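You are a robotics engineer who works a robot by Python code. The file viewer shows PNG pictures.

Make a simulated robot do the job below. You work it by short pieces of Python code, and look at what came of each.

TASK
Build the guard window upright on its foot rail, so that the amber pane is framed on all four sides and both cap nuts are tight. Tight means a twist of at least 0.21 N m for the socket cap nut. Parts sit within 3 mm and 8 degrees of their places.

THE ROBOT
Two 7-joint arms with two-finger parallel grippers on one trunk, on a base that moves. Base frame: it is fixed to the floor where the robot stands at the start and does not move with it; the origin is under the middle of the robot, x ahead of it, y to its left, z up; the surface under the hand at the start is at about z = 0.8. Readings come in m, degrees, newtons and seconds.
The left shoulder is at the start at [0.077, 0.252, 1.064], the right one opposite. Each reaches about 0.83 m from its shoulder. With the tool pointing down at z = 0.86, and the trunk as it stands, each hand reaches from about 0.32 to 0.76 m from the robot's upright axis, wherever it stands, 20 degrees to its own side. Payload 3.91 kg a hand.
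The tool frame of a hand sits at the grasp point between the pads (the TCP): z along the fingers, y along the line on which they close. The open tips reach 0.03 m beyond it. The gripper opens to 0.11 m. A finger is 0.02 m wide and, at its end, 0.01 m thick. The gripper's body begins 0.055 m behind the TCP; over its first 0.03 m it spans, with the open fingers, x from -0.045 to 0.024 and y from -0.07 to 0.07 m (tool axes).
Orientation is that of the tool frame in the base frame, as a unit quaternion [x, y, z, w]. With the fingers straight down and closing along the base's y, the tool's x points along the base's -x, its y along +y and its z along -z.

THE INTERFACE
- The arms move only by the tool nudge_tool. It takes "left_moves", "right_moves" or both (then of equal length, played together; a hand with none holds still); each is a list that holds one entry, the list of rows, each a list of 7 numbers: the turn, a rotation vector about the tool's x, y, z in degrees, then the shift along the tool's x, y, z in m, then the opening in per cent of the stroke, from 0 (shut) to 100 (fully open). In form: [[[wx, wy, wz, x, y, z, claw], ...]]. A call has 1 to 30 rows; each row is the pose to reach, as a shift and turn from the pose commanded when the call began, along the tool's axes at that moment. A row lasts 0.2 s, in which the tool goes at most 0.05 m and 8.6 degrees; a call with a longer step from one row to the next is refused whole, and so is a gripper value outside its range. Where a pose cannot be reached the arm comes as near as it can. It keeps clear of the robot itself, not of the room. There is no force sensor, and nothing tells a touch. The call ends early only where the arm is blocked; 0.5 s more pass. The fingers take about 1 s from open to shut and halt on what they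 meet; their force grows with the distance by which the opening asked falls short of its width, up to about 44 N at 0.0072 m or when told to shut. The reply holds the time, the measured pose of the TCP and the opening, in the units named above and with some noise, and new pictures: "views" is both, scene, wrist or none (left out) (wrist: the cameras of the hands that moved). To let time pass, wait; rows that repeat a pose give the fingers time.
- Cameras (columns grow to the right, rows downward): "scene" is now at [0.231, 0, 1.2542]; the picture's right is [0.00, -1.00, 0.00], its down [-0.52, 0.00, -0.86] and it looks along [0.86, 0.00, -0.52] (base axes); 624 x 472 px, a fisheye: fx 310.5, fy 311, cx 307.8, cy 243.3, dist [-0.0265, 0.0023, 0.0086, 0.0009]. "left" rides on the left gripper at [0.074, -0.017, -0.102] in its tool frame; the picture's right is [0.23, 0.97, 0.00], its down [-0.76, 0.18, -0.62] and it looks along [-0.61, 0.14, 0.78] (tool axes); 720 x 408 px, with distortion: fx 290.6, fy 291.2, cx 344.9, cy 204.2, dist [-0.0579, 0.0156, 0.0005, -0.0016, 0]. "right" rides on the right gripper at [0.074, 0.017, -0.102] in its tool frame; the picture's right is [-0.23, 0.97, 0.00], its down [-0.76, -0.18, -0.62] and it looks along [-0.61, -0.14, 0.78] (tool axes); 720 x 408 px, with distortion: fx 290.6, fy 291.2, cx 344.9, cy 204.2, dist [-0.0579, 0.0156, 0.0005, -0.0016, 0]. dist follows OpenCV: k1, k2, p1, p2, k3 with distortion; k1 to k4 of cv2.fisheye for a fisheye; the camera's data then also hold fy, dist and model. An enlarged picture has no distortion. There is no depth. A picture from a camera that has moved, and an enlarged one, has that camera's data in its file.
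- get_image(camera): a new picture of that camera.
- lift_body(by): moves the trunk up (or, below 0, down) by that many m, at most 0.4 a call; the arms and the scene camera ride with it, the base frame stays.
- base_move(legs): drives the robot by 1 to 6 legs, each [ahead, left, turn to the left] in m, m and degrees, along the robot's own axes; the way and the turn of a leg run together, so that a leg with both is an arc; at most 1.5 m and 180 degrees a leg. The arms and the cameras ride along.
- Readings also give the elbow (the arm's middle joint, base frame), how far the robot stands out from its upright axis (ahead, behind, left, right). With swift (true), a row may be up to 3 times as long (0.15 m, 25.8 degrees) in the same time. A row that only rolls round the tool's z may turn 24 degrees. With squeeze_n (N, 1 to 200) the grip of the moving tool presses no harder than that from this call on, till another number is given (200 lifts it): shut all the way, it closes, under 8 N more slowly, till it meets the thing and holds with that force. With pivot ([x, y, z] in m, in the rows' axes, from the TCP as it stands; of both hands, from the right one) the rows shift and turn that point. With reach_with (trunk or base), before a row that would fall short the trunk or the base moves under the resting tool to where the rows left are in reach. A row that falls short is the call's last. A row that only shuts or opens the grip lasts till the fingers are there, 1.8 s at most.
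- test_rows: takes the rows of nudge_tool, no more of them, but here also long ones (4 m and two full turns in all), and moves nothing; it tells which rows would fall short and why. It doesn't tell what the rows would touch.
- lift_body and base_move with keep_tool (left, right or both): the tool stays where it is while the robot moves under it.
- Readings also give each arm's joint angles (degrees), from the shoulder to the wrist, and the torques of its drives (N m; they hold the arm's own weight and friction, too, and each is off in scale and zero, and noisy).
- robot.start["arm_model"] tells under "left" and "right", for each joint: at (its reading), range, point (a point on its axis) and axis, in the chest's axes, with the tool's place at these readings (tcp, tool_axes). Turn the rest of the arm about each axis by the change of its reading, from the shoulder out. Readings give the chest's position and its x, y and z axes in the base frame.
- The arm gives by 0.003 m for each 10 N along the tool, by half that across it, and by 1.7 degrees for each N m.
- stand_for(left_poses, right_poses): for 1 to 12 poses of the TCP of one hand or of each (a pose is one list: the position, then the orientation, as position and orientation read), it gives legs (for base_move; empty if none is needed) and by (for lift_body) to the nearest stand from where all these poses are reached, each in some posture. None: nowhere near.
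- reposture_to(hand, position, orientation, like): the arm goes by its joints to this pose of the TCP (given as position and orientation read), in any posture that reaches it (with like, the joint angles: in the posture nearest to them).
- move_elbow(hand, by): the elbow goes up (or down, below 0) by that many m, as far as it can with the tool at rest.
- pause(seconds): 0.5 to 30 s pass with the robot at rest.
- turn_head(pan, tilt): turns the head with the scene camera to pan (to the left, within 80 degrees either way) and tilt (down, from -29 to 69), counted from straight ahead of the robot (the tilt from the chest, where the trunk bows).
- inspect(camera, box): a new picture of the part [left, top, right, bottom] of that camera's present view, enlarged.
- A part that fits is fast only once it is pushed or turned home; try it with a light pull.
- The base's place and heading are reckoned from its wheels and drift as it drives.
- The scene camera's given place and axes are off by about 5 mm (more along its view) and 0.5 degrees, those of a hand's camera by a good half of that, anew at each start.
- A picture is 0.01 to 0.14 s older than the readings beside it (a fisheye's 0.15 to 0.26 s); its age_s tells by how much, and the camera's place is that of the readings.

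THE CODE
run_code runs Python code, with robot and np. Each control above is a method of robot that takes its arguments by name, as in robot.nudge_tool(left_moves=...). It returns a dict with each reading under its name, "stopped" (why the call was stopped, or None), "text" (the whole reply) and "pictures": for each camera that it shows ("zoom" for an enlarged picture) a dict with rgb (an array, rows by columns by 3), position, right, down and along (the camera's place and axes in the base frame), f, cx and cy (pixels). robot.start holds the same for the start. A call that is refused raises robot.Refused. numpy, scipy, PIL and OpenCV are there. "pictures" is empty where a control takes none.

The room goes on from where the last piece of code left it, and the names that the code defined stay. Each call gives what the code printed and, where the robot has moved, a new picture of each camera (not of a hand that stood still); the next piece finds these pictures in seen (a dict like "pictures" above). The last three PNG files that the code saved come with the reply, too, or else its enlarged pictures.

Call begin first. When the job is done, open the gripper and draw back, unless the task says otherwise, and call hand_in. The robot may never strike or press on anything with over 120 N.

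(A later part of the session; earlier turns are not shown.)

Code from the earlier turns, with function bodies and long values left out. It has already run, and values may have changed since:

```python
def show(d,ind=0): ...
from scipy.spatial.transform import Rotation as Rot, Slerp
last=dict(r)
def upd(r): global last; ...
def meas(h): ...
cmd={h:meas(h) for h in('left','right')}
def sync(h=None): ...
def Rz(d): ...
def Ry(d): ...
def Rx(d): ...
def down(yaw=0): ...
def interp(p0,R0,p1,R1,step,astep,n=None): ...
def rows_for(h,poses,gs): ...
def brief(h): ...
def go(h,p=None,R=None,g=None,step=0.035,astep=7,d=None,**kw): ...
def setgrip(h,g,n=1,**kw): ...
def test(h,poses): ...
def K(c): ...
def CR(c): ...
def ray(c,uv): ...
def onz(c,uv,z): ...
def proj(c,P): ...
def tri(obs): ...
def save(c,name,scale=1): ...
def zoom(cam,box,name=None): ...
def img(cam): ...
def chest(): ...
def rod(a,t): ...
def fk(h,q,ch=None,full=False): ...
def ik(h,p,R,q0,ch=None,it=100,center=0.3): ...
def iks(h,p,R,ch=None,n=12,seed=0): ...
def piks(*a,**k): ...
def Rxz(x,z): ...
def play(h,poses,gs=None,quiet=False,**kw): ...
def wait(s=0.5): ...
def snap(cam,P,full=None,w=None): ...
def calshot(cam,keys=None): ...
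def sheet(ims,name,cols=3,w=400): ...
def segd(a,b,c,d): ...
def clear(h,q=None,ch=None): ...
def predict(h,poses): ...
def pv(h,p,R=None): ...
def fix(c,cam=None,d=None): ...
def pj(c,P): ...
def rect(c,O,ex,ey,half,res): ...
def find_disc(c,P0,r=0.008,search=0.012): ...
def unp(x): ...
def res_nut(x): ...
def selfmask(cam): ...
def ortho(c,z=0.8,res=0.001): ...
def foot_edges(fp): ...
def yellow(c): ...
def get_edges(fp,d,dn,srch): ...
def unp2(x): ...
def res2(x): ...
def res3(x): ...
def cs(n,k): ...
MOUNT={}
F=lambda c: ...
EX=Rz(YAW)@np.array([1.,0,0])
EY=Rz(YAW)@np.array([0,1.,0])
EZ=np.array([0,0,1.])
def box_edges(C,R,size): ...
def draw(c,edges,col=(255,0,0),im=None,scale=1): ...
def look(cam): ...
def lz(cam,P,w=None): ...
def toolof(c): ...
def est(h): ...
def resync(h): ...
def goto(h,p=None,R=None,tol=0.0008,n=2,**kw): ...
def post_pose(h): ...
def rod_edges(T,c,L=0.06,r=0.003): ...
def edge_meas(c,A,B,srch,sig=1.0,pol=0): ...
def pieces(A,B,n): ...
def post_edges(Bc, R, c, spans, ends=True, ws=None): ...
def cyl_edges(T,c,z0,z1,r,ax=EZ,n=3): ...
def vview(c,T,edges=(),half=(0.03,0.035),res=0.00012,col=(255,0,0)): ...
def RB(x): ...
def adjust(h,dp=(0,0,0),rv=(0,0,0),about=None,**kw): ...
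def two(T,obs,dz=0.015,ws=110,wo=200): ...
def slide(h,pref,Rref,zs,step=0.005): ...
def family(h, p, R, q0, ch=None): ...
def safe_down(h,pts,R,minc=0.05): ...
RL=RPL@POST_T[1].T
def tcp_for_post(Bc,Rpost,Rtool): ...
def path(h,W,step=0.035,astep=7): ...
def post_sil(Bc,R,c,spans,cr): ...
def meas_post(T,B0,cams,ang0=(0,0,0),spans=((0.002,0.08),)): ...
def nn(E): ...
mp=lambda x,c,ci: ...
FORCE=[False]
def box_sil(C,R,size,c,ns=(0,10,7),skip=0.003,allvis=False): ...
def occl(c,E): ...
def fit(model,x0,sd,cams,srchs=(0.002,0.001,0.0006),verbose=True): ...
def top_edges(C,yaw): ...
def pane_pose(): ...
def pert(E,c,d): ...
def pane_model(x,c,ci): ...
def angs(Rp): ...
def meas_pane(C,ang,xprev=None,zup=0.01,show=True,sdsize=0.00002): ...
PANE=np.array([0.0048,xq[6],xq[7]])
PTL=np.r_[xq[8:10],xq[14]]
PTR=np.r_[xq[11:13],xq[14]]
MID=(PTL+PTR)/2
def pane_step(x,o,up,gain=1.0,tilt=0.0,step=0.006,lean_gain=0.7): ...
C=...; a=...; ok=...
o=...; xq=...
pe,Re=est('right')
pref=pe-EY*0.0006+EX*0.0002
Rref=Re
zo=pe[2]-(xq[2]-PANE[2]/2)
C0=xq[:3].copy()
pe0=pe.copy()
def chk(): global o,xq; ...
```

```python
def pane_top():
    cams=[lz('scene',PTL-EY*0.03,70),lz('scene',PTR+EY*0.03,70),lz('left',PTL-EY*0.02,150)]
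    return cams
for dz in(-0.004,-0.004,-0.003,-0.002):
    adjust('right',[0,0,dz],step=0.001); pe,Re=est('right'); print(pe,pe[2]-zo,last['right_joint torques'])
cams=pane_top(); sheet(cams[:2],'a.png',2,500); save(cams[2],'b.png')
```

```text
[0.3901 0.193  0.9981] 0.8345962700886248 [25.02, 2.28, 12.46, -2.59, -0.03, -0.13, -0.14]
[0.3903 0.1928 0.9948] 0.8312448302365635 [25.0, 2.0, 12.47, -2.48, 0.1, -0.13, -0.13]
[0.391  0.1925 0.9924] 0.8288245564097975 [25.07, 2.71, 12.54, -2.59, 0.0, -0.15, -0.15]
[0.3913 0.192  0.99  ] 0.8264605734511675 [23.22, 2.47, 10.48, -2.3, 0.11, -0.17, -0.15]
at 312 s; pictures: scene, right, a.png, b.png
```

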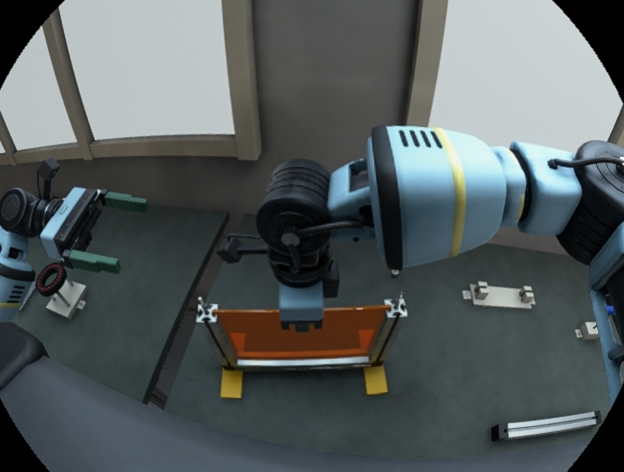

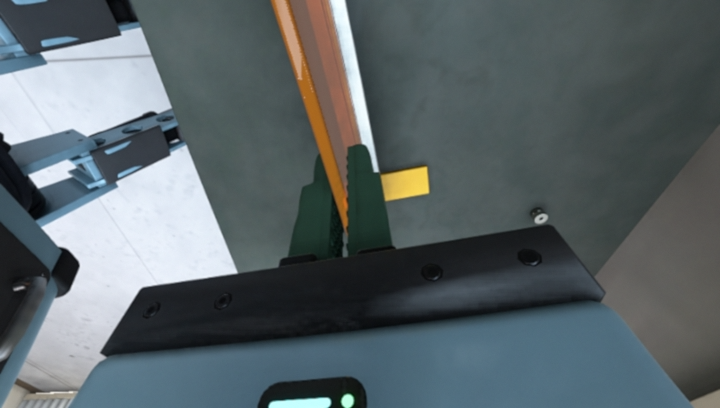

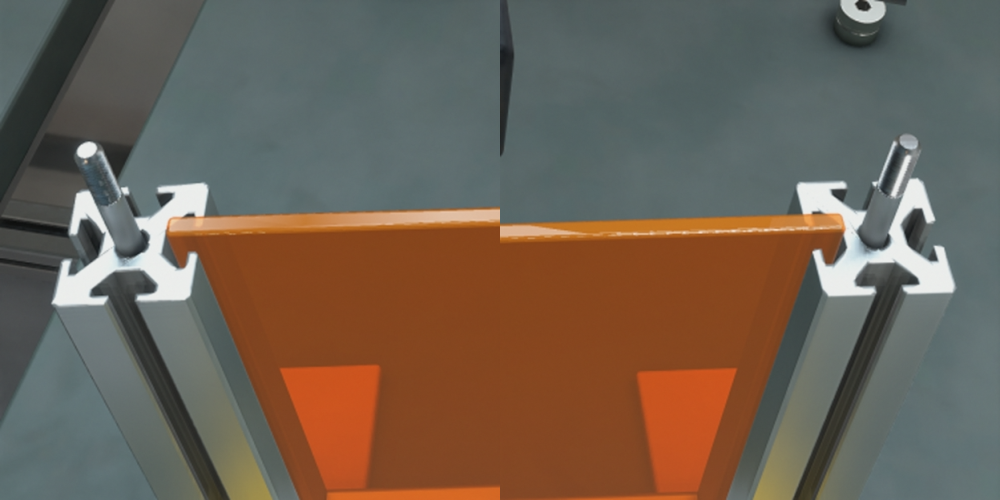

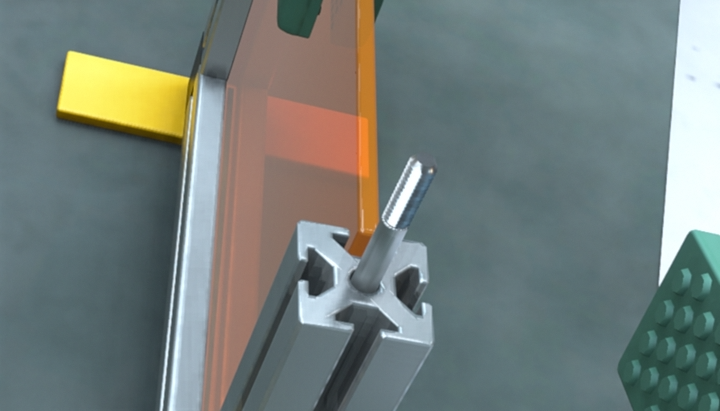

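```python
setgrip('right',12,n=3,quiet=True); setgrip('right',30,n=2,quiet=True); resync('right')
go('right',d=[0,0,0.05],step=0.012); go('right',[0.42,0.0,1.12],step=0.03); wait()
cams=[lz('scene',PTL-EY*0.03,70),lz('scene',PTR+EY*0.03,70),lz('left',PTL-EY*0.02,150),lz('left',PTR+EY*0.03,120)]
def ptm(x,c,ci):
    A=np.r_[x[8:10],x[14]]-EY*0.009+EX*x[0]+EZ*x[1]; B=np.r_[x[11:13],x[14]]+EY*0.009+EX*x[2]+EZ*x[3]
    E=[e for s in(1,-1) for e in pieces(A+s*EX*0.0023-EY*0.01,B+s*EX*0.0023+EY*0.01,14)]
    E=occl(c,E+top_edges(np.r_[x[8:10],x[14]],x[10])+top_edges(np.r_[x[11:13],x[14]],x[13]))
    return pert(E,c,x[15:21]) if c['cam']=='left' else E
x0=xq.copy(); x0[:4]=[0,0.004,0,0.004]; x0[8:10]=PTL[:2]; x0[11:13]=PTR[:2]; x0[10]=x0[13]=0
xt=fit(ptm,x0,[.0006,.003,.0006,.003]+[1]*4+[.002,.002,.03]*2+[.001]+[.001]*3+[.002]*3,cams); print(xt[:4]*1e3,xt[8:15])
sheet([draw(c,nn(ptm(xt,c,0))) for c in cams[:2]],'a.png',2,500)
```

```text
right t 315.1 p [0.3894 0.193  1.0416] err mm [-1.3  0.5  2.2] rot err [-0.01  0.1   0.07] w 0.033 q [128.2, 4.6, -98.8, 99.1, -74.4, 80.6, -9.9]
right t 317.2 p [0.4179 0.0016 1.1217] err mm [-2.1  1.6  1.7] rot err [-0.01  0.1   0.07] w 0.033 q [134.9, 36.3, -95.9, 112.0, -69.2, 90.8, -27.0]
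  fit n [15, 20, 20, 23] med|r| mm 0.077 inl 0.9
[0.2409 6.5745 0.0282 5.4694] [ 0.3615  0.3242  0.0205  0.4175  0.0602 -0.008   0.9955]
at 318 s; pictures: scene, right, a.png
```

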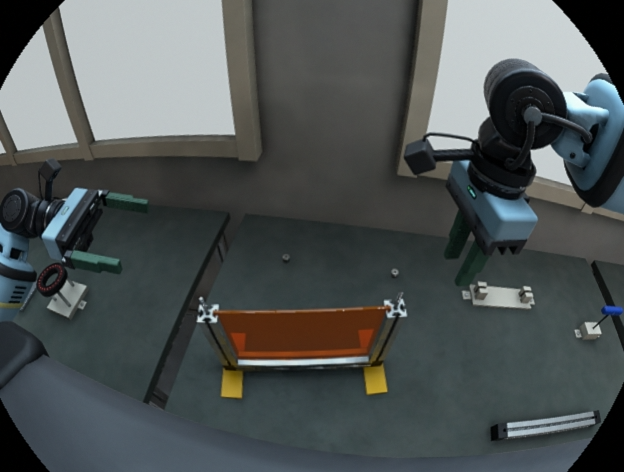

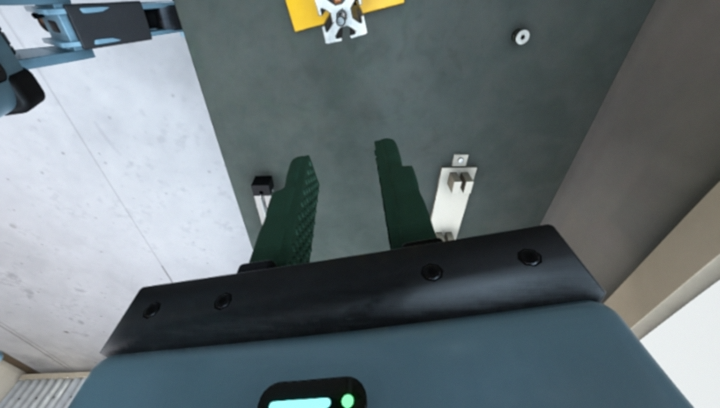

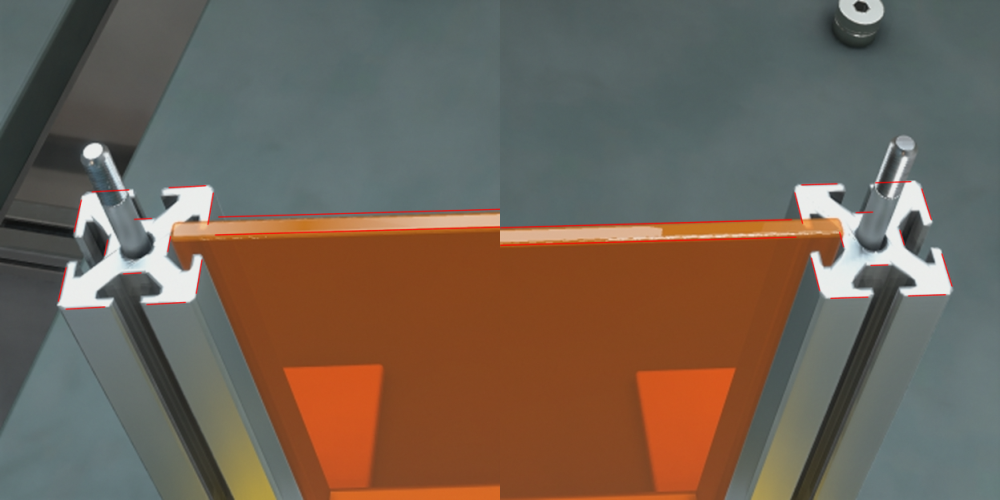

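```python
def frm(x,c,ci):
    E=top_edges(np.r_[x[0:2],x[6]],x[2])+top_edges(np.r_[x[3:5],x[6]],x[5])
    for T in(np.r_[x[0:2]+x[7:9],x[6]],np.r_[x[3:5]+x[9:11],x[6]]): E+=cyl_edges(T,c,0.008,0.034,0.00295,n=3)
    E=occl(c,E)
    return pert(E,c,x[11:17]) if c['cam']=='left' else E
xf=fit(frm,np.r_[xt[8:15],0,0,0,0,xt[15:21]],[.002,.002,.03]*2+[.001]+[.0007]*4+[.001]*3+[.002]*3,cams); print(xf)
RL_=xf[0:2]+xf[7:9]; RR_=xf[3:5]+xf[9:11]; print(RL_,RR_,np.linalg.norm(RL_-RR_),np.degrees(np.arctan2(*(RL_-RR_)[::-1]))-90)
TRC=np.array([0.2683,-0.3425,0.815])
go('right',[0.36,-0.22,1.08],down(-90),g=60)
pv('right',[0.2683,-0.3425,0.92])
goto('right',[0.2683,-0.3425,0.93],down(-90),n=1); print(last['right_elbow'])
c=look('right'); save(draw(c,box_edges(TRC,np.eye(3),[.03,.3,.03]),scale=1.4),'a.png')
```

```text
fit n [17, 18, 18, 17] med|r| mm 0.039 inl 0.94
[ 0.3615  0.3243  0.0205  0.4175  0.0602 -0.0085  0.9954  0.0004  0.0008  0.0003  0.0006  0.0005  0.0021  0.0004  0.0007 -0.0002 -0.0026]
[0.362 0.325] [0.4177 0.0608] 0.2700994275738172 11.91351077173286
right t 319.6 p [ 0.3611 -0.2207  1.0802] err mm [ 1.1 -0.7  0.2] rot err [ 0.32  0.16 -0.08] w 0.0659 q [134.8, 77.9, -98.1, 126.8, -77.1, 98.6, -40.6]
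(((np.float64(0.276), 'hand', 'rodR'), np.float64(0.0), 14), array([ 116.,  107., -109.,  130., -100.,   80.,  -66.]), np.float64(0.0), 12)
every row is in reach
right at [ 0.2689 -0.3442  0.9293] err [ 0.6 -1.7 -0.7] [-0.23  0.1  -0.06] w 0.0659 q [123.8, 108.5, -110.2, 131.2, -99.2, 85.3, -66.3] clear 0.37
[-0.0221, -0.4373, 1.1499]
at 323 s; pictures: scene, right, a.png
```

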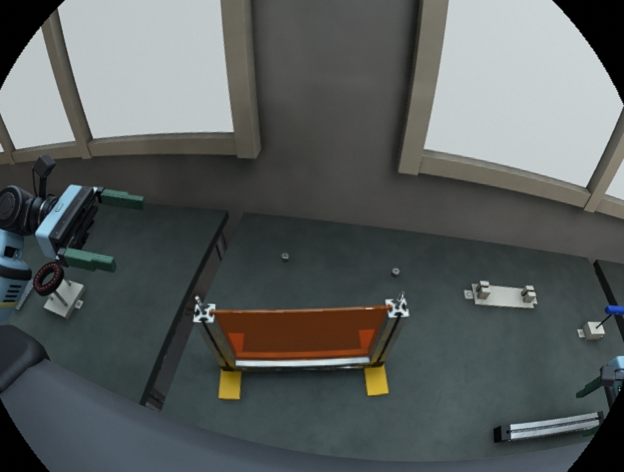

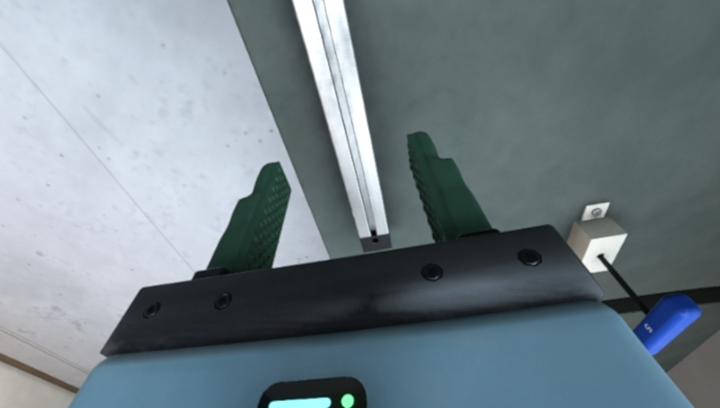

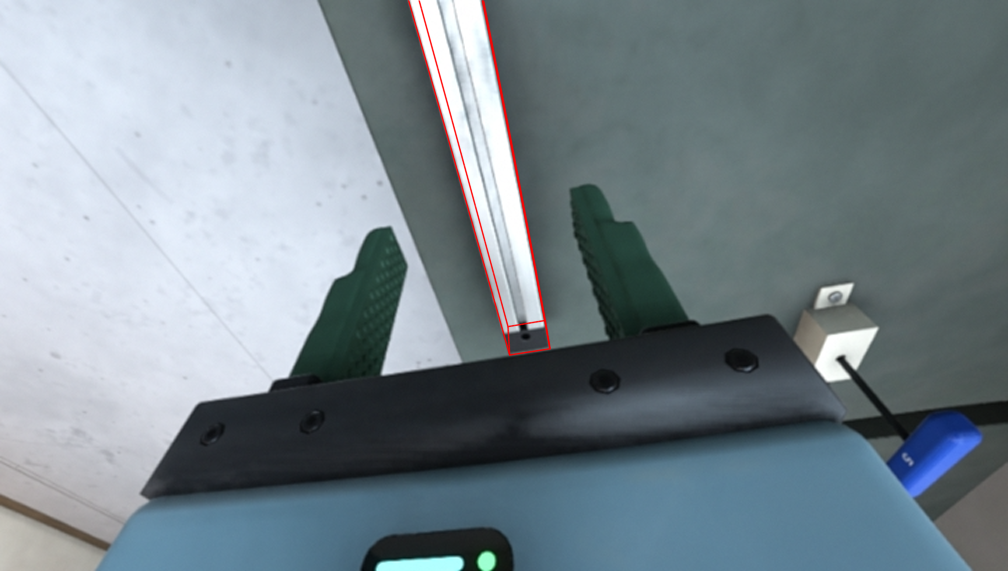

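```python
YAW=11.91; EX=Rz(YAW)@np.array([1.,0,0]); EY=Rz(YAW)@np.array([0,1.,0])
RODL=np.r_[RL_,1.0333]; RODR=np.r_[RR_,1.0333]; PTL=np.r_[xf[0:2],xf[6]]; PTR=np.r_[xf[3:5],xf[6]]; MID=(RODL+RODR)/2
OBS={'rodR':(RODR*[1,1,0]+[0,0,.8],RODR),'rodL':(RODL*[1,1,0]+[0,0,.8],RODL),'top':(RODL,RODR)}
goto('right',[0.2683,-0.342,0.87],down(-90),n=0,step=0.02)
goto('right',[0.2683,-0.342,0.836],down(-90),n=2,step=0.01,tol=0.0012)
setgrip('right',0,squeeze_n=15,quiet=True); setgrip('right',0,n=3,squeeze_n=200); wait()
pg,Rg=est('right'); RAIL_T=(Rg.T@(TRC-pg),Rg.T); print(RAIL_T); cmd['right']=(pg,Rg)
go('right',d=[0,0,0.03],step=0.008); go('right',[0.33,-0.30,1.0],step=0.025); go('right',[0.42,-0.15,1.11],down(-90+YAW),step=0.025); wait()
p,R=est('right'); c=look('scene'); save(draw(c,box_edges(p+R@RAIL_T[0],R@RAIL_T[1],[.03,.3,.03]),scale=1.4),'a.png')
```

```text
right at [ 0.2679 -0.3426  0.8705] err [-0.4 -0.6  0.5] [-0.29  0.19 -0.06] w 0.0659 q [118.5, 105.9, -117.1, 128.7, -105.4, 74.3, -64.6] clear 0.366
right at [ 0.2689 -0.3425  0.8357] err [ 0.6 -0.5 -0.3] [ 0.32  0.22 -0.11] w 0.0659 q [115.3, 102.4, -121.4, 125.5, -108.1, 66.9, -63.2] clear 0.366
right t 331.9 p [ 0.2681 -0.3424  0.8345] err mm [-0.8  0.1 -1.2] rot err [ 0.08 -0.14  0.11] w 0.0296 q [115.2, 102.5, -121.4, 125.5, -108.1, 66.8, -63.2]
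(array([-0.0001, -0.0004,  0.0207]), array([[ 0.0023,  1.    ,  0.0055],
       [ 1.    , -0.0023, -0.0023],
       [-0.0023,  0.0055, -1.    ]]))
right t 333.6 p [ 0.266  -0.3413  0.8643] err mm [-2.7  1.2 -1.4] rot err [0.01 0.03 0.13] w 0.0296 q [115.9, 105.3, -115.9, 128.2, -105.1, 72.5, -64.6]
right t 335.4 p [ 0.3289 -0.3003  1.0014] err mm [-1.1 -0.3  1.4] rot err [0.01 0.03 0.13] w 0.0296 q [123.1, 94.2, -95.7, 128.1, -87.6, 93.8, -55.9]
right t 337.8 p [ 0.4176 -0.1477  1.1081] err mm [-2.4  2.3 -1.9] rot err [-0.13 -0.34 -0.05] w 0.0296 q [129.4, 60.1, -87.7, 117.0, -75.1, 100.9, -43.5]
at 338 s; pictures: scene, right, a.png
```

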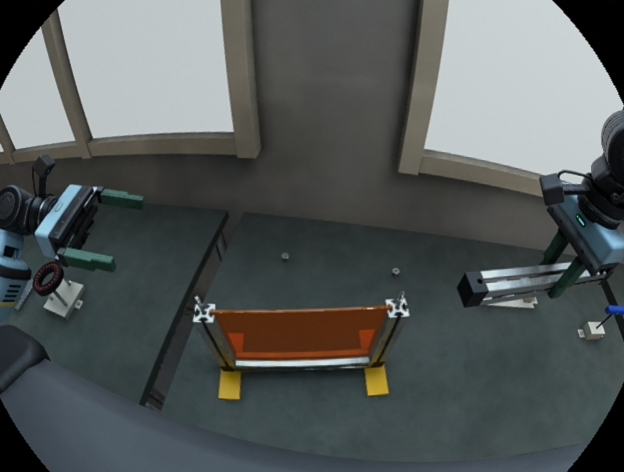

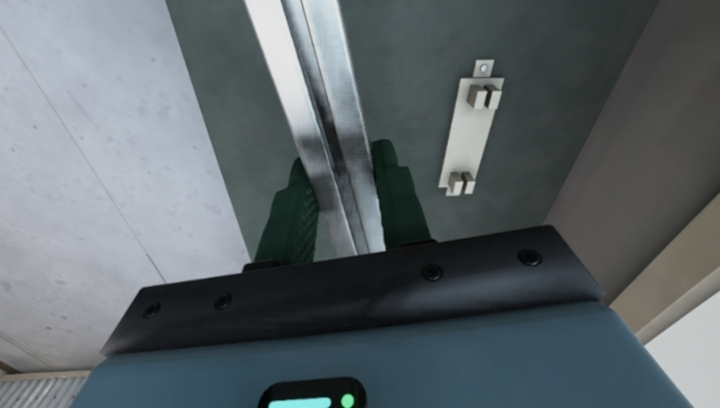

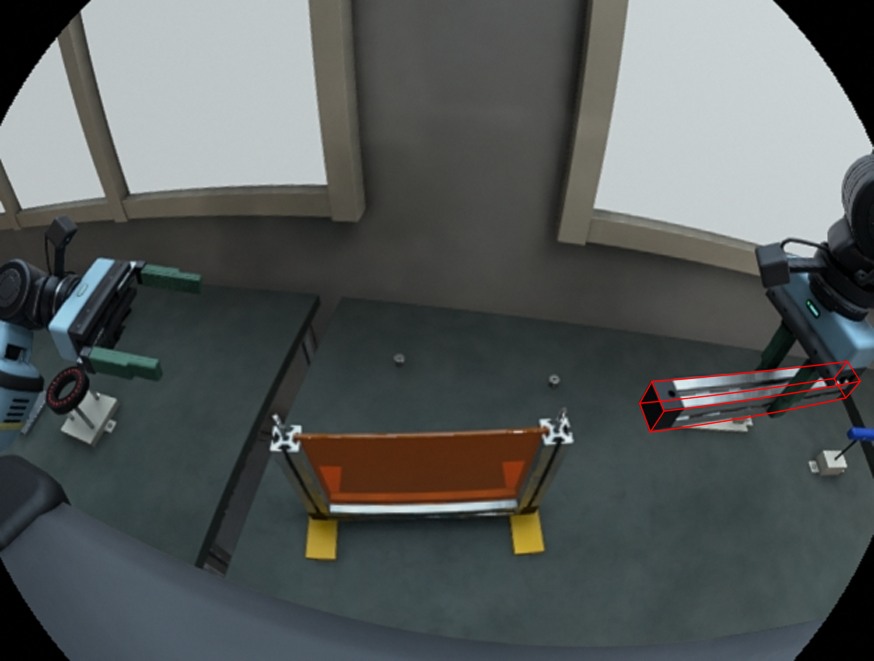

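```python
resync('left')
RO3=Rz(YAW-8)@Rx(-60)@down(-90); pO=RODL+EY*0.11+EX*0.07; pO[2]=1.025
Rm=Rxz(EX,RL[:,2])
W=[(np.array([0.40,0.48,1.12]),RL@Rz(-90)),(np.array([0.40,0.48,1.10]),RO3),(pO,RO3)]
print(predict('left',path('left',W))); print(test('left',W))
play('left',path('left',W)); print(last['left_elbow'])
RT=Rz(YAW)@RAIL_T[1].T; pT=MID+[0,0,0.022+0.015]-RT@RAIL_T[0]
resync('right'); goto('right',pT+[0,0,0.02],RT,step=0.025,n=0); goto('right',pT,RT,step=0.01,n=0)
```

```text
(((np.float64(0.153), 'hand', 'rodL'), np.float64(0.542), 0), array([-45.,  96.,  57., 111., 150., -58., 172.]), np.float64(0.594), 0)
left hand would fall short: row 1, 2, 3 (row 1: joint 1, 5, 7 at its end (1 is at the shoulder); short by 0.005 m and 15.0 degrees; another posture of the arm reaches the last pose; with reach_with the robot looks for a place from which the rows are in reach)
!! left None ['left hand out of reach, approached as far as the arm can: row 12 (row 12: joint 1, 5, 7 at its end (1 is at the shoulder); short by 0.003 m and 8.0 degrees)']
left t 341.8 p [0.3968 0.4762 1.1181] err mm [-11.   29.1  93.1] rot err [  3.12 -97.64 -34.16] w 0.1098 q [-32.1, 85.0, 52.7, 112.1, 159.8, -60.8, 173.1]
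[0.0577, 0.7254, 1.1671]
right at [0.3889 0.1924 1.1104] err [-1.4 -0.6 -0.7] [-0.05  0.09  0.05] w 0.0296 q [126.0, 5.4, -86.5, 96.7, -74.5, 92.7, -9.8] clear 0.111
right at [0.3908 0.1922 1.0908] err [ 0.5 -0.8 -0.2] [-0.04  0.08  0.07] w 0.0296 q [126.8, 5.5, -88.7, 97.4, -74.7, 90.5, -9.8] clear 0.093
at 347 s; pictures: scene, right, left
```

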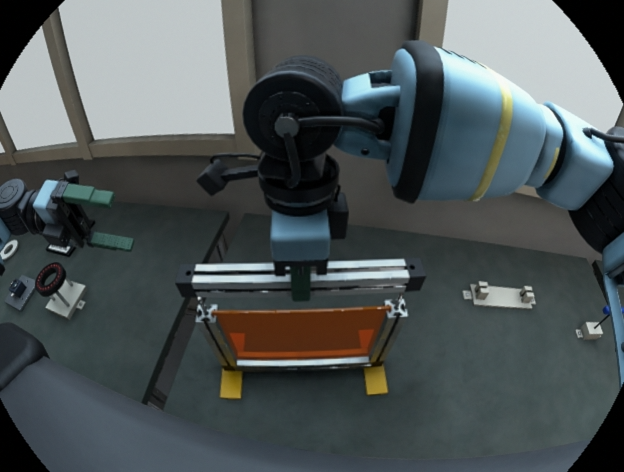

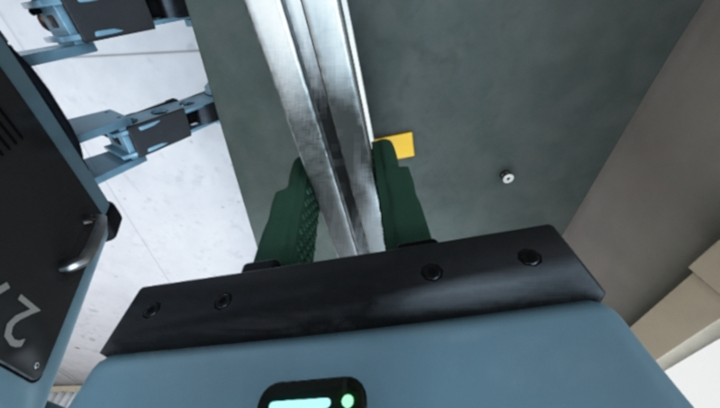

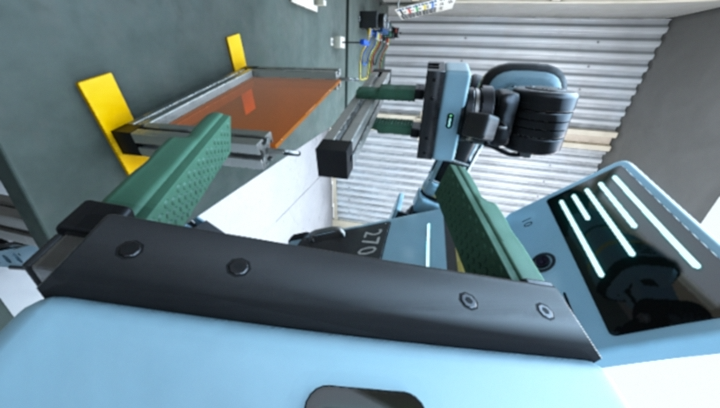

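```python
resync('left')
W=[(np.array([0.40,0.49,1.12]),RL),(np.array([0.40,0.49,1.12]),RL@Rz(90)),(np.array([0.40,0.48,1.10]),RO3),(pO,RO3)]
print(predict('left',path('left',W))); t=test('left',W); print(t)
if t.startswith('every row'):
    play('left',path('left',W[:3])); print(last['left_elbow']); resync('left')
    goto('left',pO,RO3,step=0.02,n=0); print(last['left_elbow'])
```

```text
(((np.float64(0.152), 'hand', 'rodL'), np.float64(0.0), 33), array([ 32.,  61.,   0., 111., 120., -81., -61.]), np.float64(0.0), 5)
left hand would fall short: row 3, 4 (row 3: joint 1, 7 at its end (1 is at the shoulder); short by 0.009 m and 110.0 degrees; another posture of the arm reaches the last pose; with reach_with the robot looks for a place from which the rows are in reach)
at 347 s; pictures: scene
```

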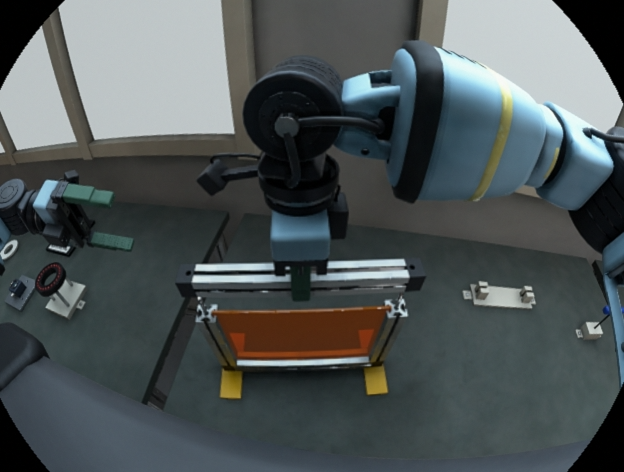

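```python
def legs(h,W,**kw):
    for w in W:
        t=test(h,[w])
        if not t.startswith('every row'): print(t); return False
        r=go(h,*w,quiet=True,**kw)
        if r.get('bad'): return False
    wait(); resync(h); print(h,cmd[h][0],last[h+'_joint angles'],last[h+'_elbow'],clear(h)); return True
legs('left',W[:3]) and legs('left',W[3:],step=0.02)
```

```text
left [0.3998 0.4799 1.1004] [-8.7, 92.7, 31.1, 108.8, 150.2, -68.8, -77.8] [0.0903, 0.7243, 1.1983] (np.float64(0.207), 'hand', 'rodL')
left [0.4071 0.4478 1.0233] [-22.0, 100.9, 27.0, 110.3, 157.4, -54.9, -92.4] [0.1245, 0.7136, 1.2211] (np.float64(0.154), 'hand', 'rodL')
at 358 s; pictures: scene, left
```

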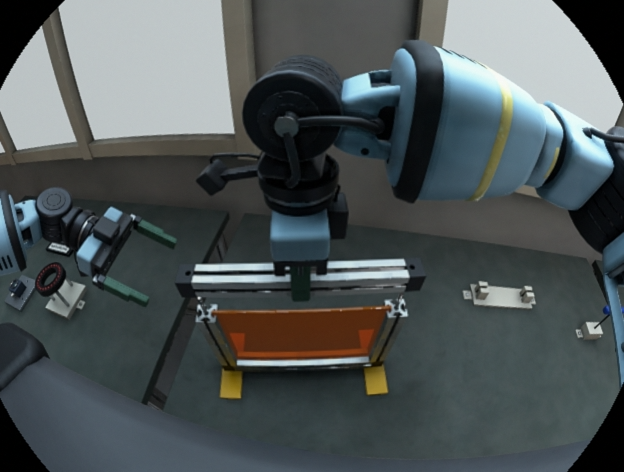

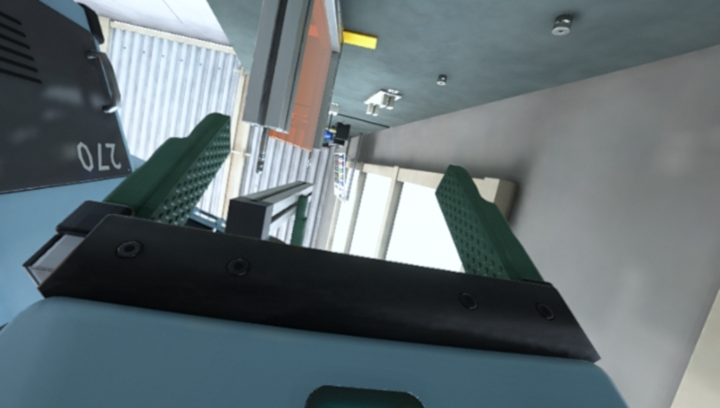

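```python
def rail_edges(C,R,c,L=0.3):
    v=R.T@(c['position']-C); out=[]; h=np.array([.015,L/2,.015])
    def add(A,B,ok,n=1): out.extend([e if (ok or FORCE[0]) else None for e in pieces(C+R@np.array(A),C+R@np.array(B),n)])
    for sx in(1,-1):
        for sz in(1,-1):
            ok=(sx*v[0]>.015)!=(sz*v[2]>.015)
            for sy in(1,-1):
                add([sx*.015,sy*(L/2-.002),sz*.015],[sx*.015,sy*(L/2-.02),sz*.015],ok)
                add([sx*.0146,sy*(L/2-.025),sz*.0146],[sx*.0146,sy*.06,sz*.0146],ok,2)
    for sy in(1,-1):
        ve=sy*v[1]>L/2
        for s in(1,-1):
            add([s*.015,sy*L/2,-.013],[s*.015,sy*L/2,.013],ve!=(s*v[0]>.015),2)
            add([-.013,sy*L/2,s*.015],[.013,sy*L/2,s*.015],ve!=(s*v[2]>.015),2)
        for a in np.arange(0,360,60):
            n=Rz(a)@[1,0,0]; t=Rz(a)@[0,1,0]; P=np.array([0,sy*.135,.015])+n*0.0037
            add(P-t*0.0011,P+t*0.0011,v[2]>0.1)
    return out
def rail_model(x,c,ci):
    E=rail_edges(x[:3],RB(x[3:6]),c); zb=min(0.034,RAILZ[0]-0.9954-0.003)
    for k,(T,off) in enumerate(((x[6:8],PTL[:2]-RODL[:2]),(x[8:10],PTR[:2]-RODR[:2]))):
        if c['cam']=='left': E+=cyl_edges(np.r_[T,0.9954],c,0.008,max(zb,0.012),0.00295,n=3)
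        else:
            te=top_edges(np.r_[T+off,PTL[2]],[0.02,-0.008][k]); free=RAILZ[0]-0.9954
            E+=[e if (FORCE[0] or j in(6,7,8) or (free>0.045 and j in(3,10,4,9))) else None for j,e in enumerate(te)]
    E=occl(c,E)
    return pert(E,c,x[10:16]) if c['cam']=='left' else E
RAILZ=[0]
def meas_rail(C,ang,xprev=None,show=True):
    RAILZ[0]=C[2]-0.015; zc=(C[2]+1.0)/2
    cams=[lz('scene',np.r_[RODL[:2],zc],80),lz('scene',np.r_[RODR[:2],zc],80),lz('left',np.r_[RODL[:2],zc+0.005],200),lz('left',np.r_[RODR[:2],zc],120)]
    x0=np.r_[C,ang,RODL[:2],RODR[:2],np.zeros(6)]
    if xprev is not None: x0[6:]=xprev[6:]
    x=fit(rail_model,x0,[.003]*3+[.01]*3+[.001]*4+[.001]*3+[.002]*3,cams,srchs=(0.0025,0.0013,0.0007))
    R=RB(x[3:6]); out={}
    for k,s,P in(('L',1,np.r_[x[6:8],RODL[2]]),('R',-1,np.r_[x[8:10],RODR[2]])):
        d=x[:3]+R@[0,s*.135,-.015]-P; out[k]=np.array([d@EX,d@EY,d[2]])
    print('hole-tip (across,along,up) mm  L',np.round(out['L']*1e3,2),'R',np.round(out['R']*1e3,2),'lean',np.round(np.degrees([R[:,2]@EX,R[:,2]@EY]),2),'rods',x[6:10],round(np.linalg.norm(x[6:8]-x[8:10]),4))
    if show:
        ims=[]
        for c,P in zip(cams,[RODL,RODR,RODL,RODR]):
            im=draw(c,nn(rail_model(x,c,0))); u=pj(c,np.r_[P[:2],zc]); hh=205 if c['cam']=='left' else 260
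            x0_=int(np.clip(u[0]-hh,0,im.shape[1]-2*hh)); y0_=int(np.clip(u[1]-hh,0,im.shape[0]-2*hh)); ims.append(im[y0_:y0_+2*hh,x0_:x0_+2*hh])
        sheet(ims,'a.png',2,440)
    return x,out
p,R=est('right'); xr_,o=meas_rail(p+R@RAIL_T[0],angs(R@RAIL_T[1])); print(xr_)
```

```text
fit n [21, 20, 23, 22] med|r| mm 0.103 inl 0.76
hole-tip (across,along,up) mm  L [ 1.2   0.04 19.46] R [-0.82  0.25 22.96] lean [0.27 0.74] rods [0.3624 0.3252 0.4178 0.0608] 0.2702
[ 0.3903  0.1934  1.0695 -0.0136  0.002  -0.0089  0.3624  0.3252  0.4178  0.0608 -0.0041 -0.0015  0.0061  0.0138 -0.0002  0.009 ]
at 358 s; pictures: a.png
```

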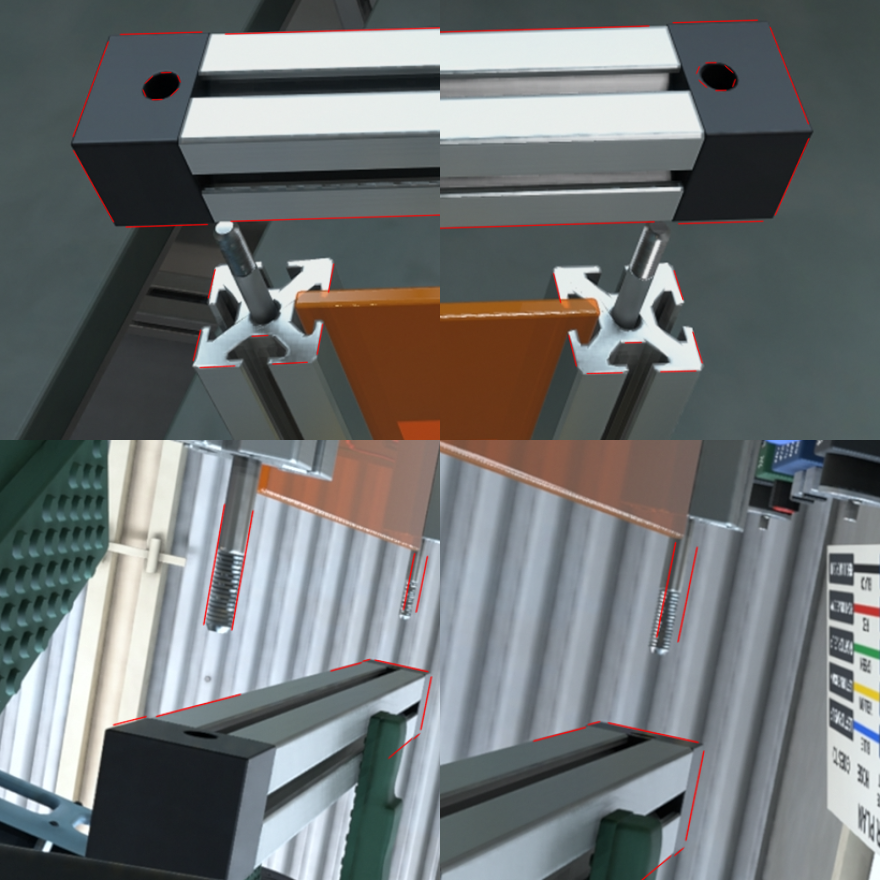

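```python
cL=lz('left',np.r_[RODL[:2],1.04],200); cR=lz('left',np.r_[RODR[:2],1.04],120)
x0=np.r_[xr_[:10],np.zeros(6)]
save(draw(cL,nn(rail_model(x0,cL,0))+rod_edges(RODL,cL,0.001)),'a.png'); save(draw(cR,nn(rail_model(x0,cR,0))+rod_edges(RODR,cR,0.001)),'b.png')
```

```text
at 358 s; pictures: a.png, b.png
```

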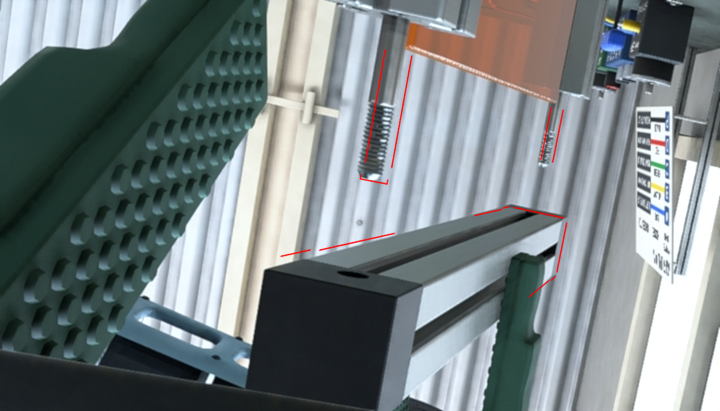

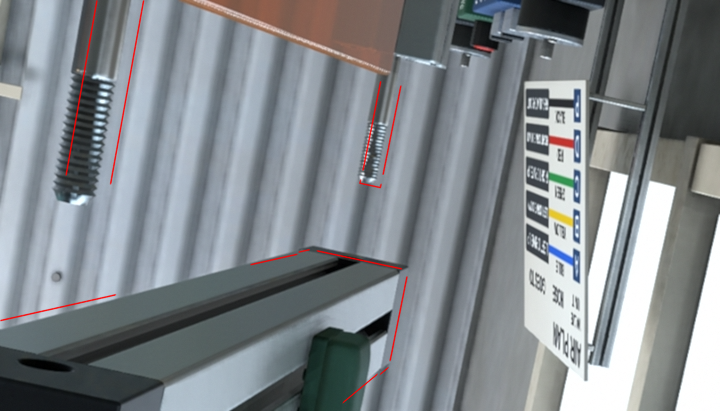

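```python
def _occl(c,E):
    if c['cam']=='scene': return E
    if 'tp' not in c: c['tp']=toolof(c)
    p,R=c['tp']; out=[]; cm=MOUNT[c['cam']][0]
    for e in E:
        if e is not None:
            dd=(np.array(e[:2])-p)@R-cm
            if (np.degrees(np.arctan2(-dd[:,0],dd[:,2]))>45.3).any(): e=None
        out.append(e)
    return out
p,R=est('right'); xs=np.r_[np.zeros(6),RODL[:2],RODR[:2],-0.0016,0,0,0,0,0]
xr_,o=meas_rail(p+R@RAIL_T[0],angs(R@RAIL_T[1]),xs); print(xr_)
```

```text
fit n [21, 21, 26, 22] med|r| mm 0.11 inl 0.77
hole-tip (across,along,up) mm  L [ 0.22 -0.59 20.97] R [ 0.65 -0.41 21.28] lean [-0.25  0.07] rods [0.3624 0.3252 0.4178 0.0608] 0.2702
[ 0.3905  0.1926  1.0694 -0.0002 -0.0046  0.0002  0.3624  0.3252  0.4178  0.0608 -0.0019 -0.0004  0.0015  0.001   0.0065  0.0009]
at 358 s; pictures: a.png
```

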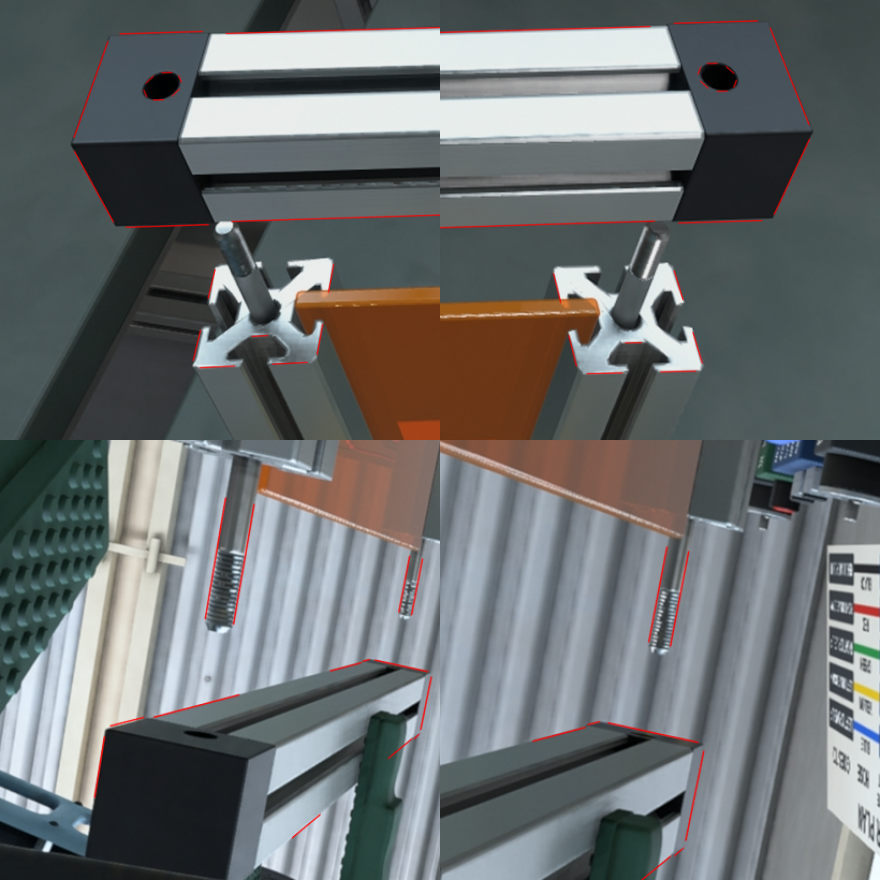

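```python
def rail_step(x,o,up,gain=0.6,step=0.005):
    R=RB(x[3:6]); m=(o['L']+o['R'])/2; dlt=o['L']-o['R']; w=0.27
    rv=gain*(EZ*dlt[0]/w - EX*dlt[2]/w)
    dp=-gain*(EX*m[0]+EY*m[1])+EZ*(up-m[2])
    adjust('right',dp,rv,about=x[:3],step=step)
    return x[:3]+dp, angs(Rot.from_rotvec(rv).as_matrix()@R)
setgrip('right',0,squeeze_n=25,quiet=True)
C,a=rail_step(xr_,o,0.010); xr_,o=meas_rail(C,a,xr_,show=False)
C,a=rail_step(xr_,o,0.003); xr_,o=meas_rail(C,a,xr_); print(last['right_joint torques'])
```

```text
fit n [21, 21, 28, 23] med|r| mm 0.1 inl 0.78
hole-tip (across,along,up) mm  L [-0.76 -0.35 10.7 ] R [-1.16 -0.12 12.09] lean [-0.18  0.3 ] rods [0.3624 0.3253 0.4178 0.0608] 0.2702
  fit n [17, 15, 31, 21] med|r| mm 0.1 inl 0.68
hole-tip (across,along,up) mm  L [0.85 0.7  2.97] R [-0.48  7.    3.37] lean [-0.1   0.09] rods [0.3628 0.3234 0.4194 0.053 ] 0.2763
[25.26, 2.64, 12.36, -2.98, 0.01, -0.1, -0.16]
at 361 s; pictures: scene, right, a.png
```

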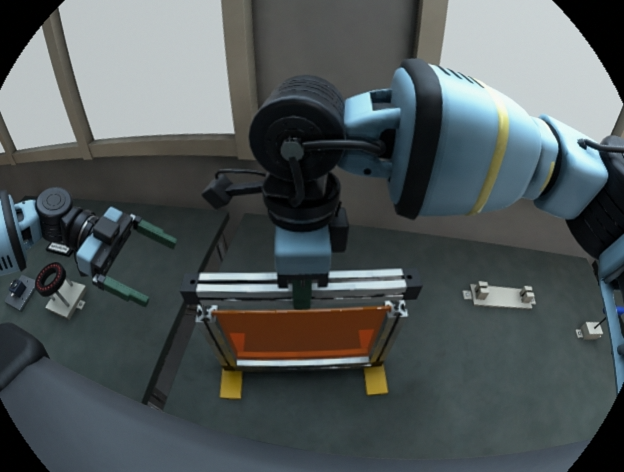

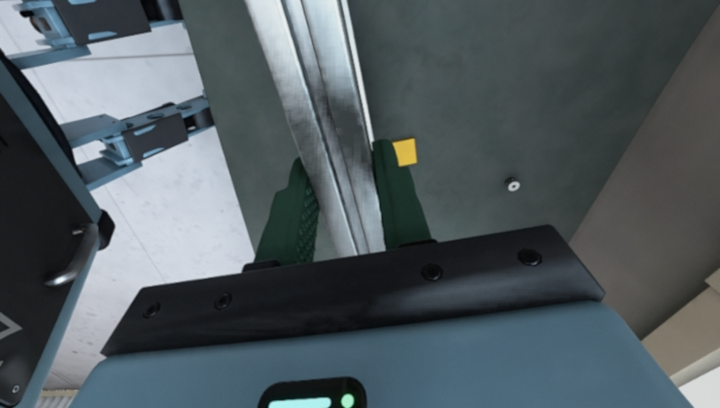

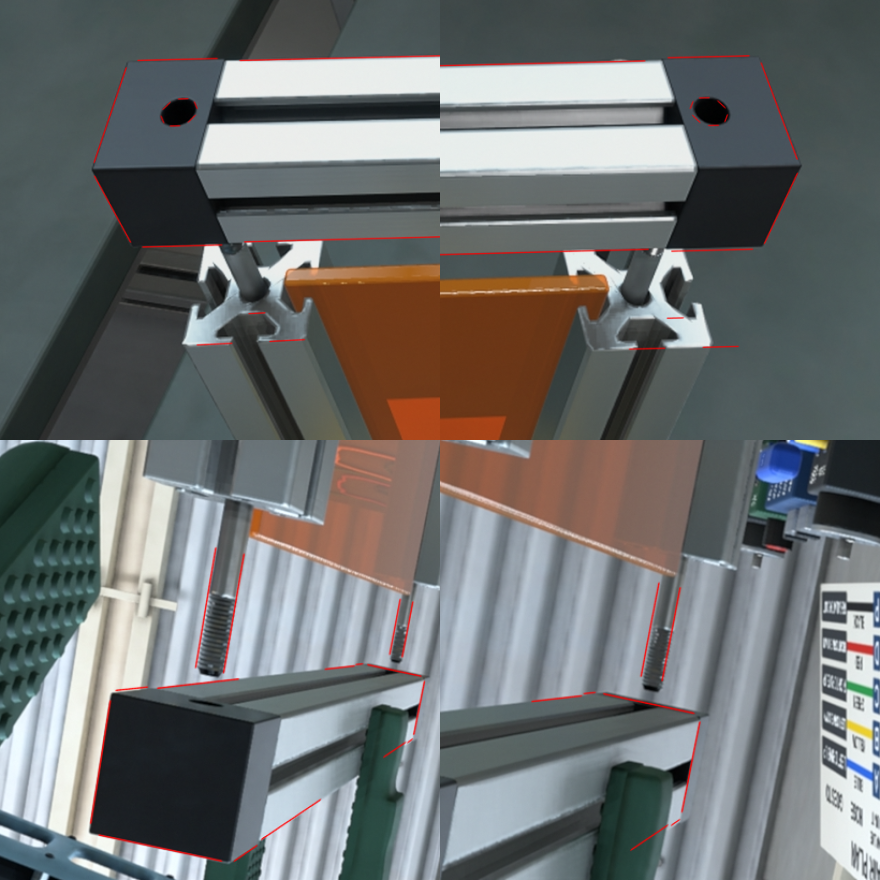

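```python
def rail_model(x,c,ci):
    E=rail_edges(x[:3],RB(x[3:6]),c); zb=min(0.034,RAILZ[0]-0.9954-0.003)
    for k,(T,off) in enumerate(((x[6:8],PTL[:2]-RODL[:2]),(x[8:10],PTR[:2]-RODR[:2]))):
        if c['cam']=='left': E+=cyl_edges(np.r_[T,0.9954],c,0.004,max(zb,0.012),0.00295,n=4)
        else:
            te=top_edges(np.r_[T+off,PTL[2]],[0.02,-0.008][k])
            E+=[e if (FORCE[0] or j in(3,6,7,8,10)) else None for j,e in enumerate(te)]
    E=occl(c,E)
    return pert(E,c,x[10:16]) if c['cam']=='left' else E
xs=xr_.copy(); xs[6:10]=[0.3624,0.3252,0.4178,0.0608]; xs[10:]=[-0.0019,-0.0004,0.0015,0.001,0.0065,0.0009]
xr_,o=meas_rail(xr_[:3],xr_[3:6],xs,show=False)
cL=lz('left',RODL,120); cR=lz('left',RODR,120)
save(np.hstack([vview(cL,RODL,half=(0.025,0.02),res=0.0001),vview(cR,RODR,half=(0.025,0.02),res=0.0001)]),'a.png')
```

```text
fit n [19, 19, 34, 24] med|r| mm 0.137 inl 0.67
hole-tip (across,along,up) mm  L [ 1.03 -0.5   2.58] R [-0.95 -0.73  3.83] lean [0.14 0.26] rods [0.3625 0.3248 0.4178 0.0607] 0.2698
at 361 s; pictures: a.png
```

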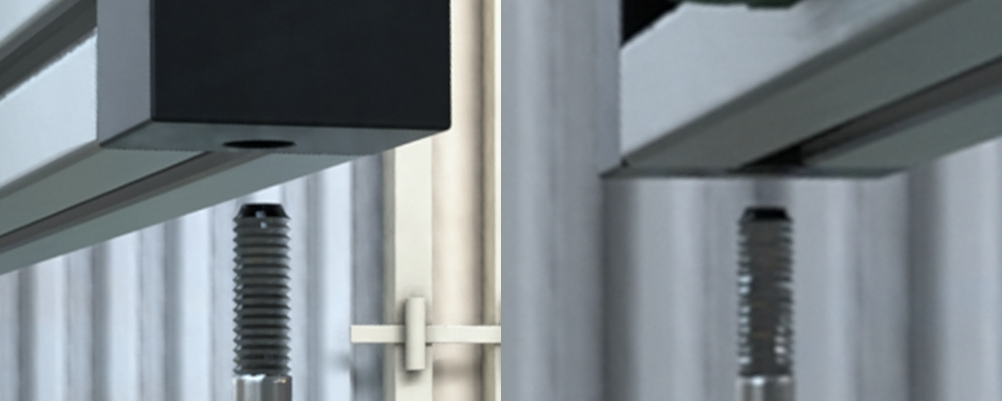

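```python
def direct(name='a.png'):
    cL=lz('left',RODL,120); cR=lz('left',RODR,120)
    save(np.hstack([vview(cL,RODL,half=(0.025,0.02),res=0.0001),vview(cR,RODR,half=(0.025,0.02),res=0.0001)]),name)
adjust('right',-EX*0.0003+EY*0.0003+[0,0,-0.0025],step=0.001); print(last['right_joint torques'])
xr_,o=meas_rail(xr_[:3]-[0,0,0.0025],xr_[3:6],xs,show=False); direct()
```

```text
[24.63, 1.9, 12.72, -2.86, 0.04, -0.11, -0.14]
  fit n [19, 19, 36, 26] med|r| mm 0.163 inl 0.68
hole-tip (across,along,up) mm  L [-1.09 -0.07  1.36] R [-0.89 -0.33 -0.46] lean [-0.28 -0.39] rods [0.3625 0.3248 0.4178 0.0608] 0.2697
at 363 s; pictures: scene, a.png
```

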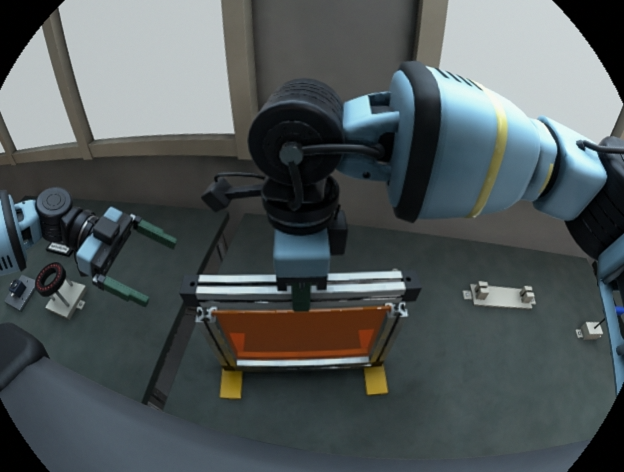

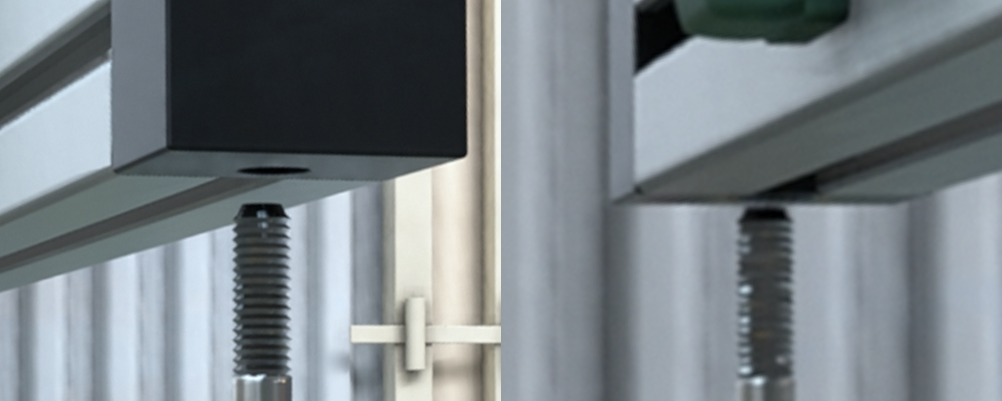

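```python
adjust('right',EX*0.0005+[0,0,-0.0003],step=0.001); print(last['right_joint torques'])
xr_,o=meas_rail(xr_[:3],xr_[3:6],xs,show=False); direct()
```

```text
[25.01, 2.77, 12.81, -2.81, 0.01, -0.13, -0.19]
  fit n [19, 19, 36, 25] med|r| mm 0.14 inl 0.69
hole-tip (across,along,up) mm  L [-0.36 -0.06  1.  ] R [-0.18 -0.3  -0.61] lean [-0.18 -0.34] rods [0.3625 0.3248 0.4178 0.0608] 0.2698
at 364 s; pictures: scene, a.png
```

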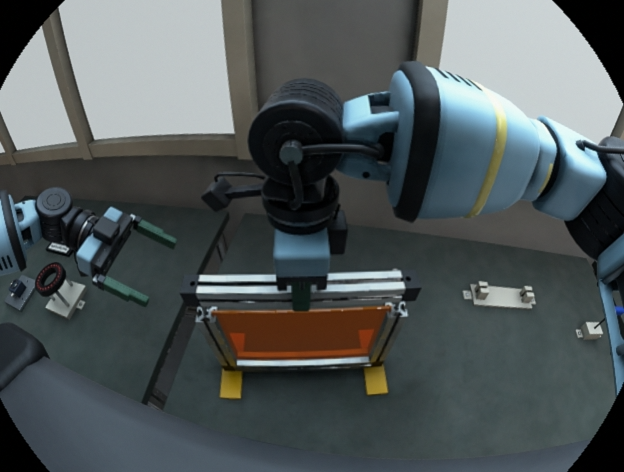

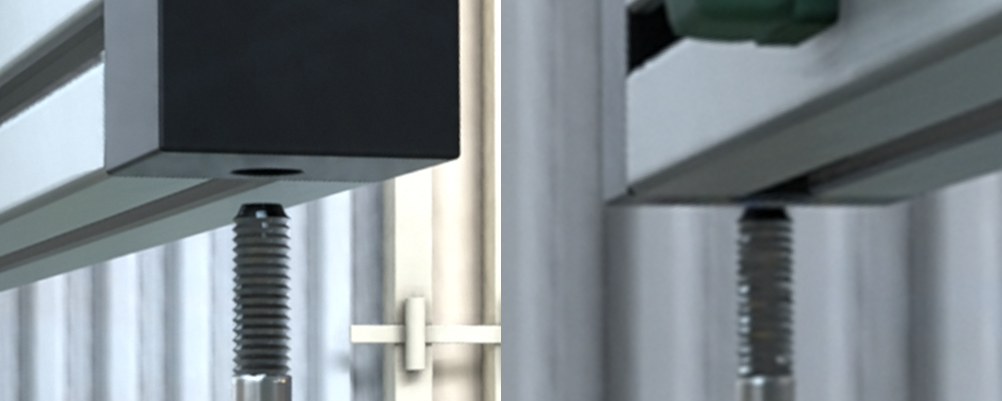

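```python
z0=est('right')[0][2]
for i in range(2):
    adjust('right',[0,0,-0.004],step=0.001); print(est('right')[0][2]-z0,last['right_joint torques'])
direct()
```

```text
-0.0025480517400620073 [23.22, 2.74, 11.08, -2.49, 0.05, -0.01, -0.18]
-0.008322536398018165 [24.63, 2.78, 12.79, -2.56, -0.01, -0.12, -0.2]
at 367 s; pictures: scene, right, a.png
```

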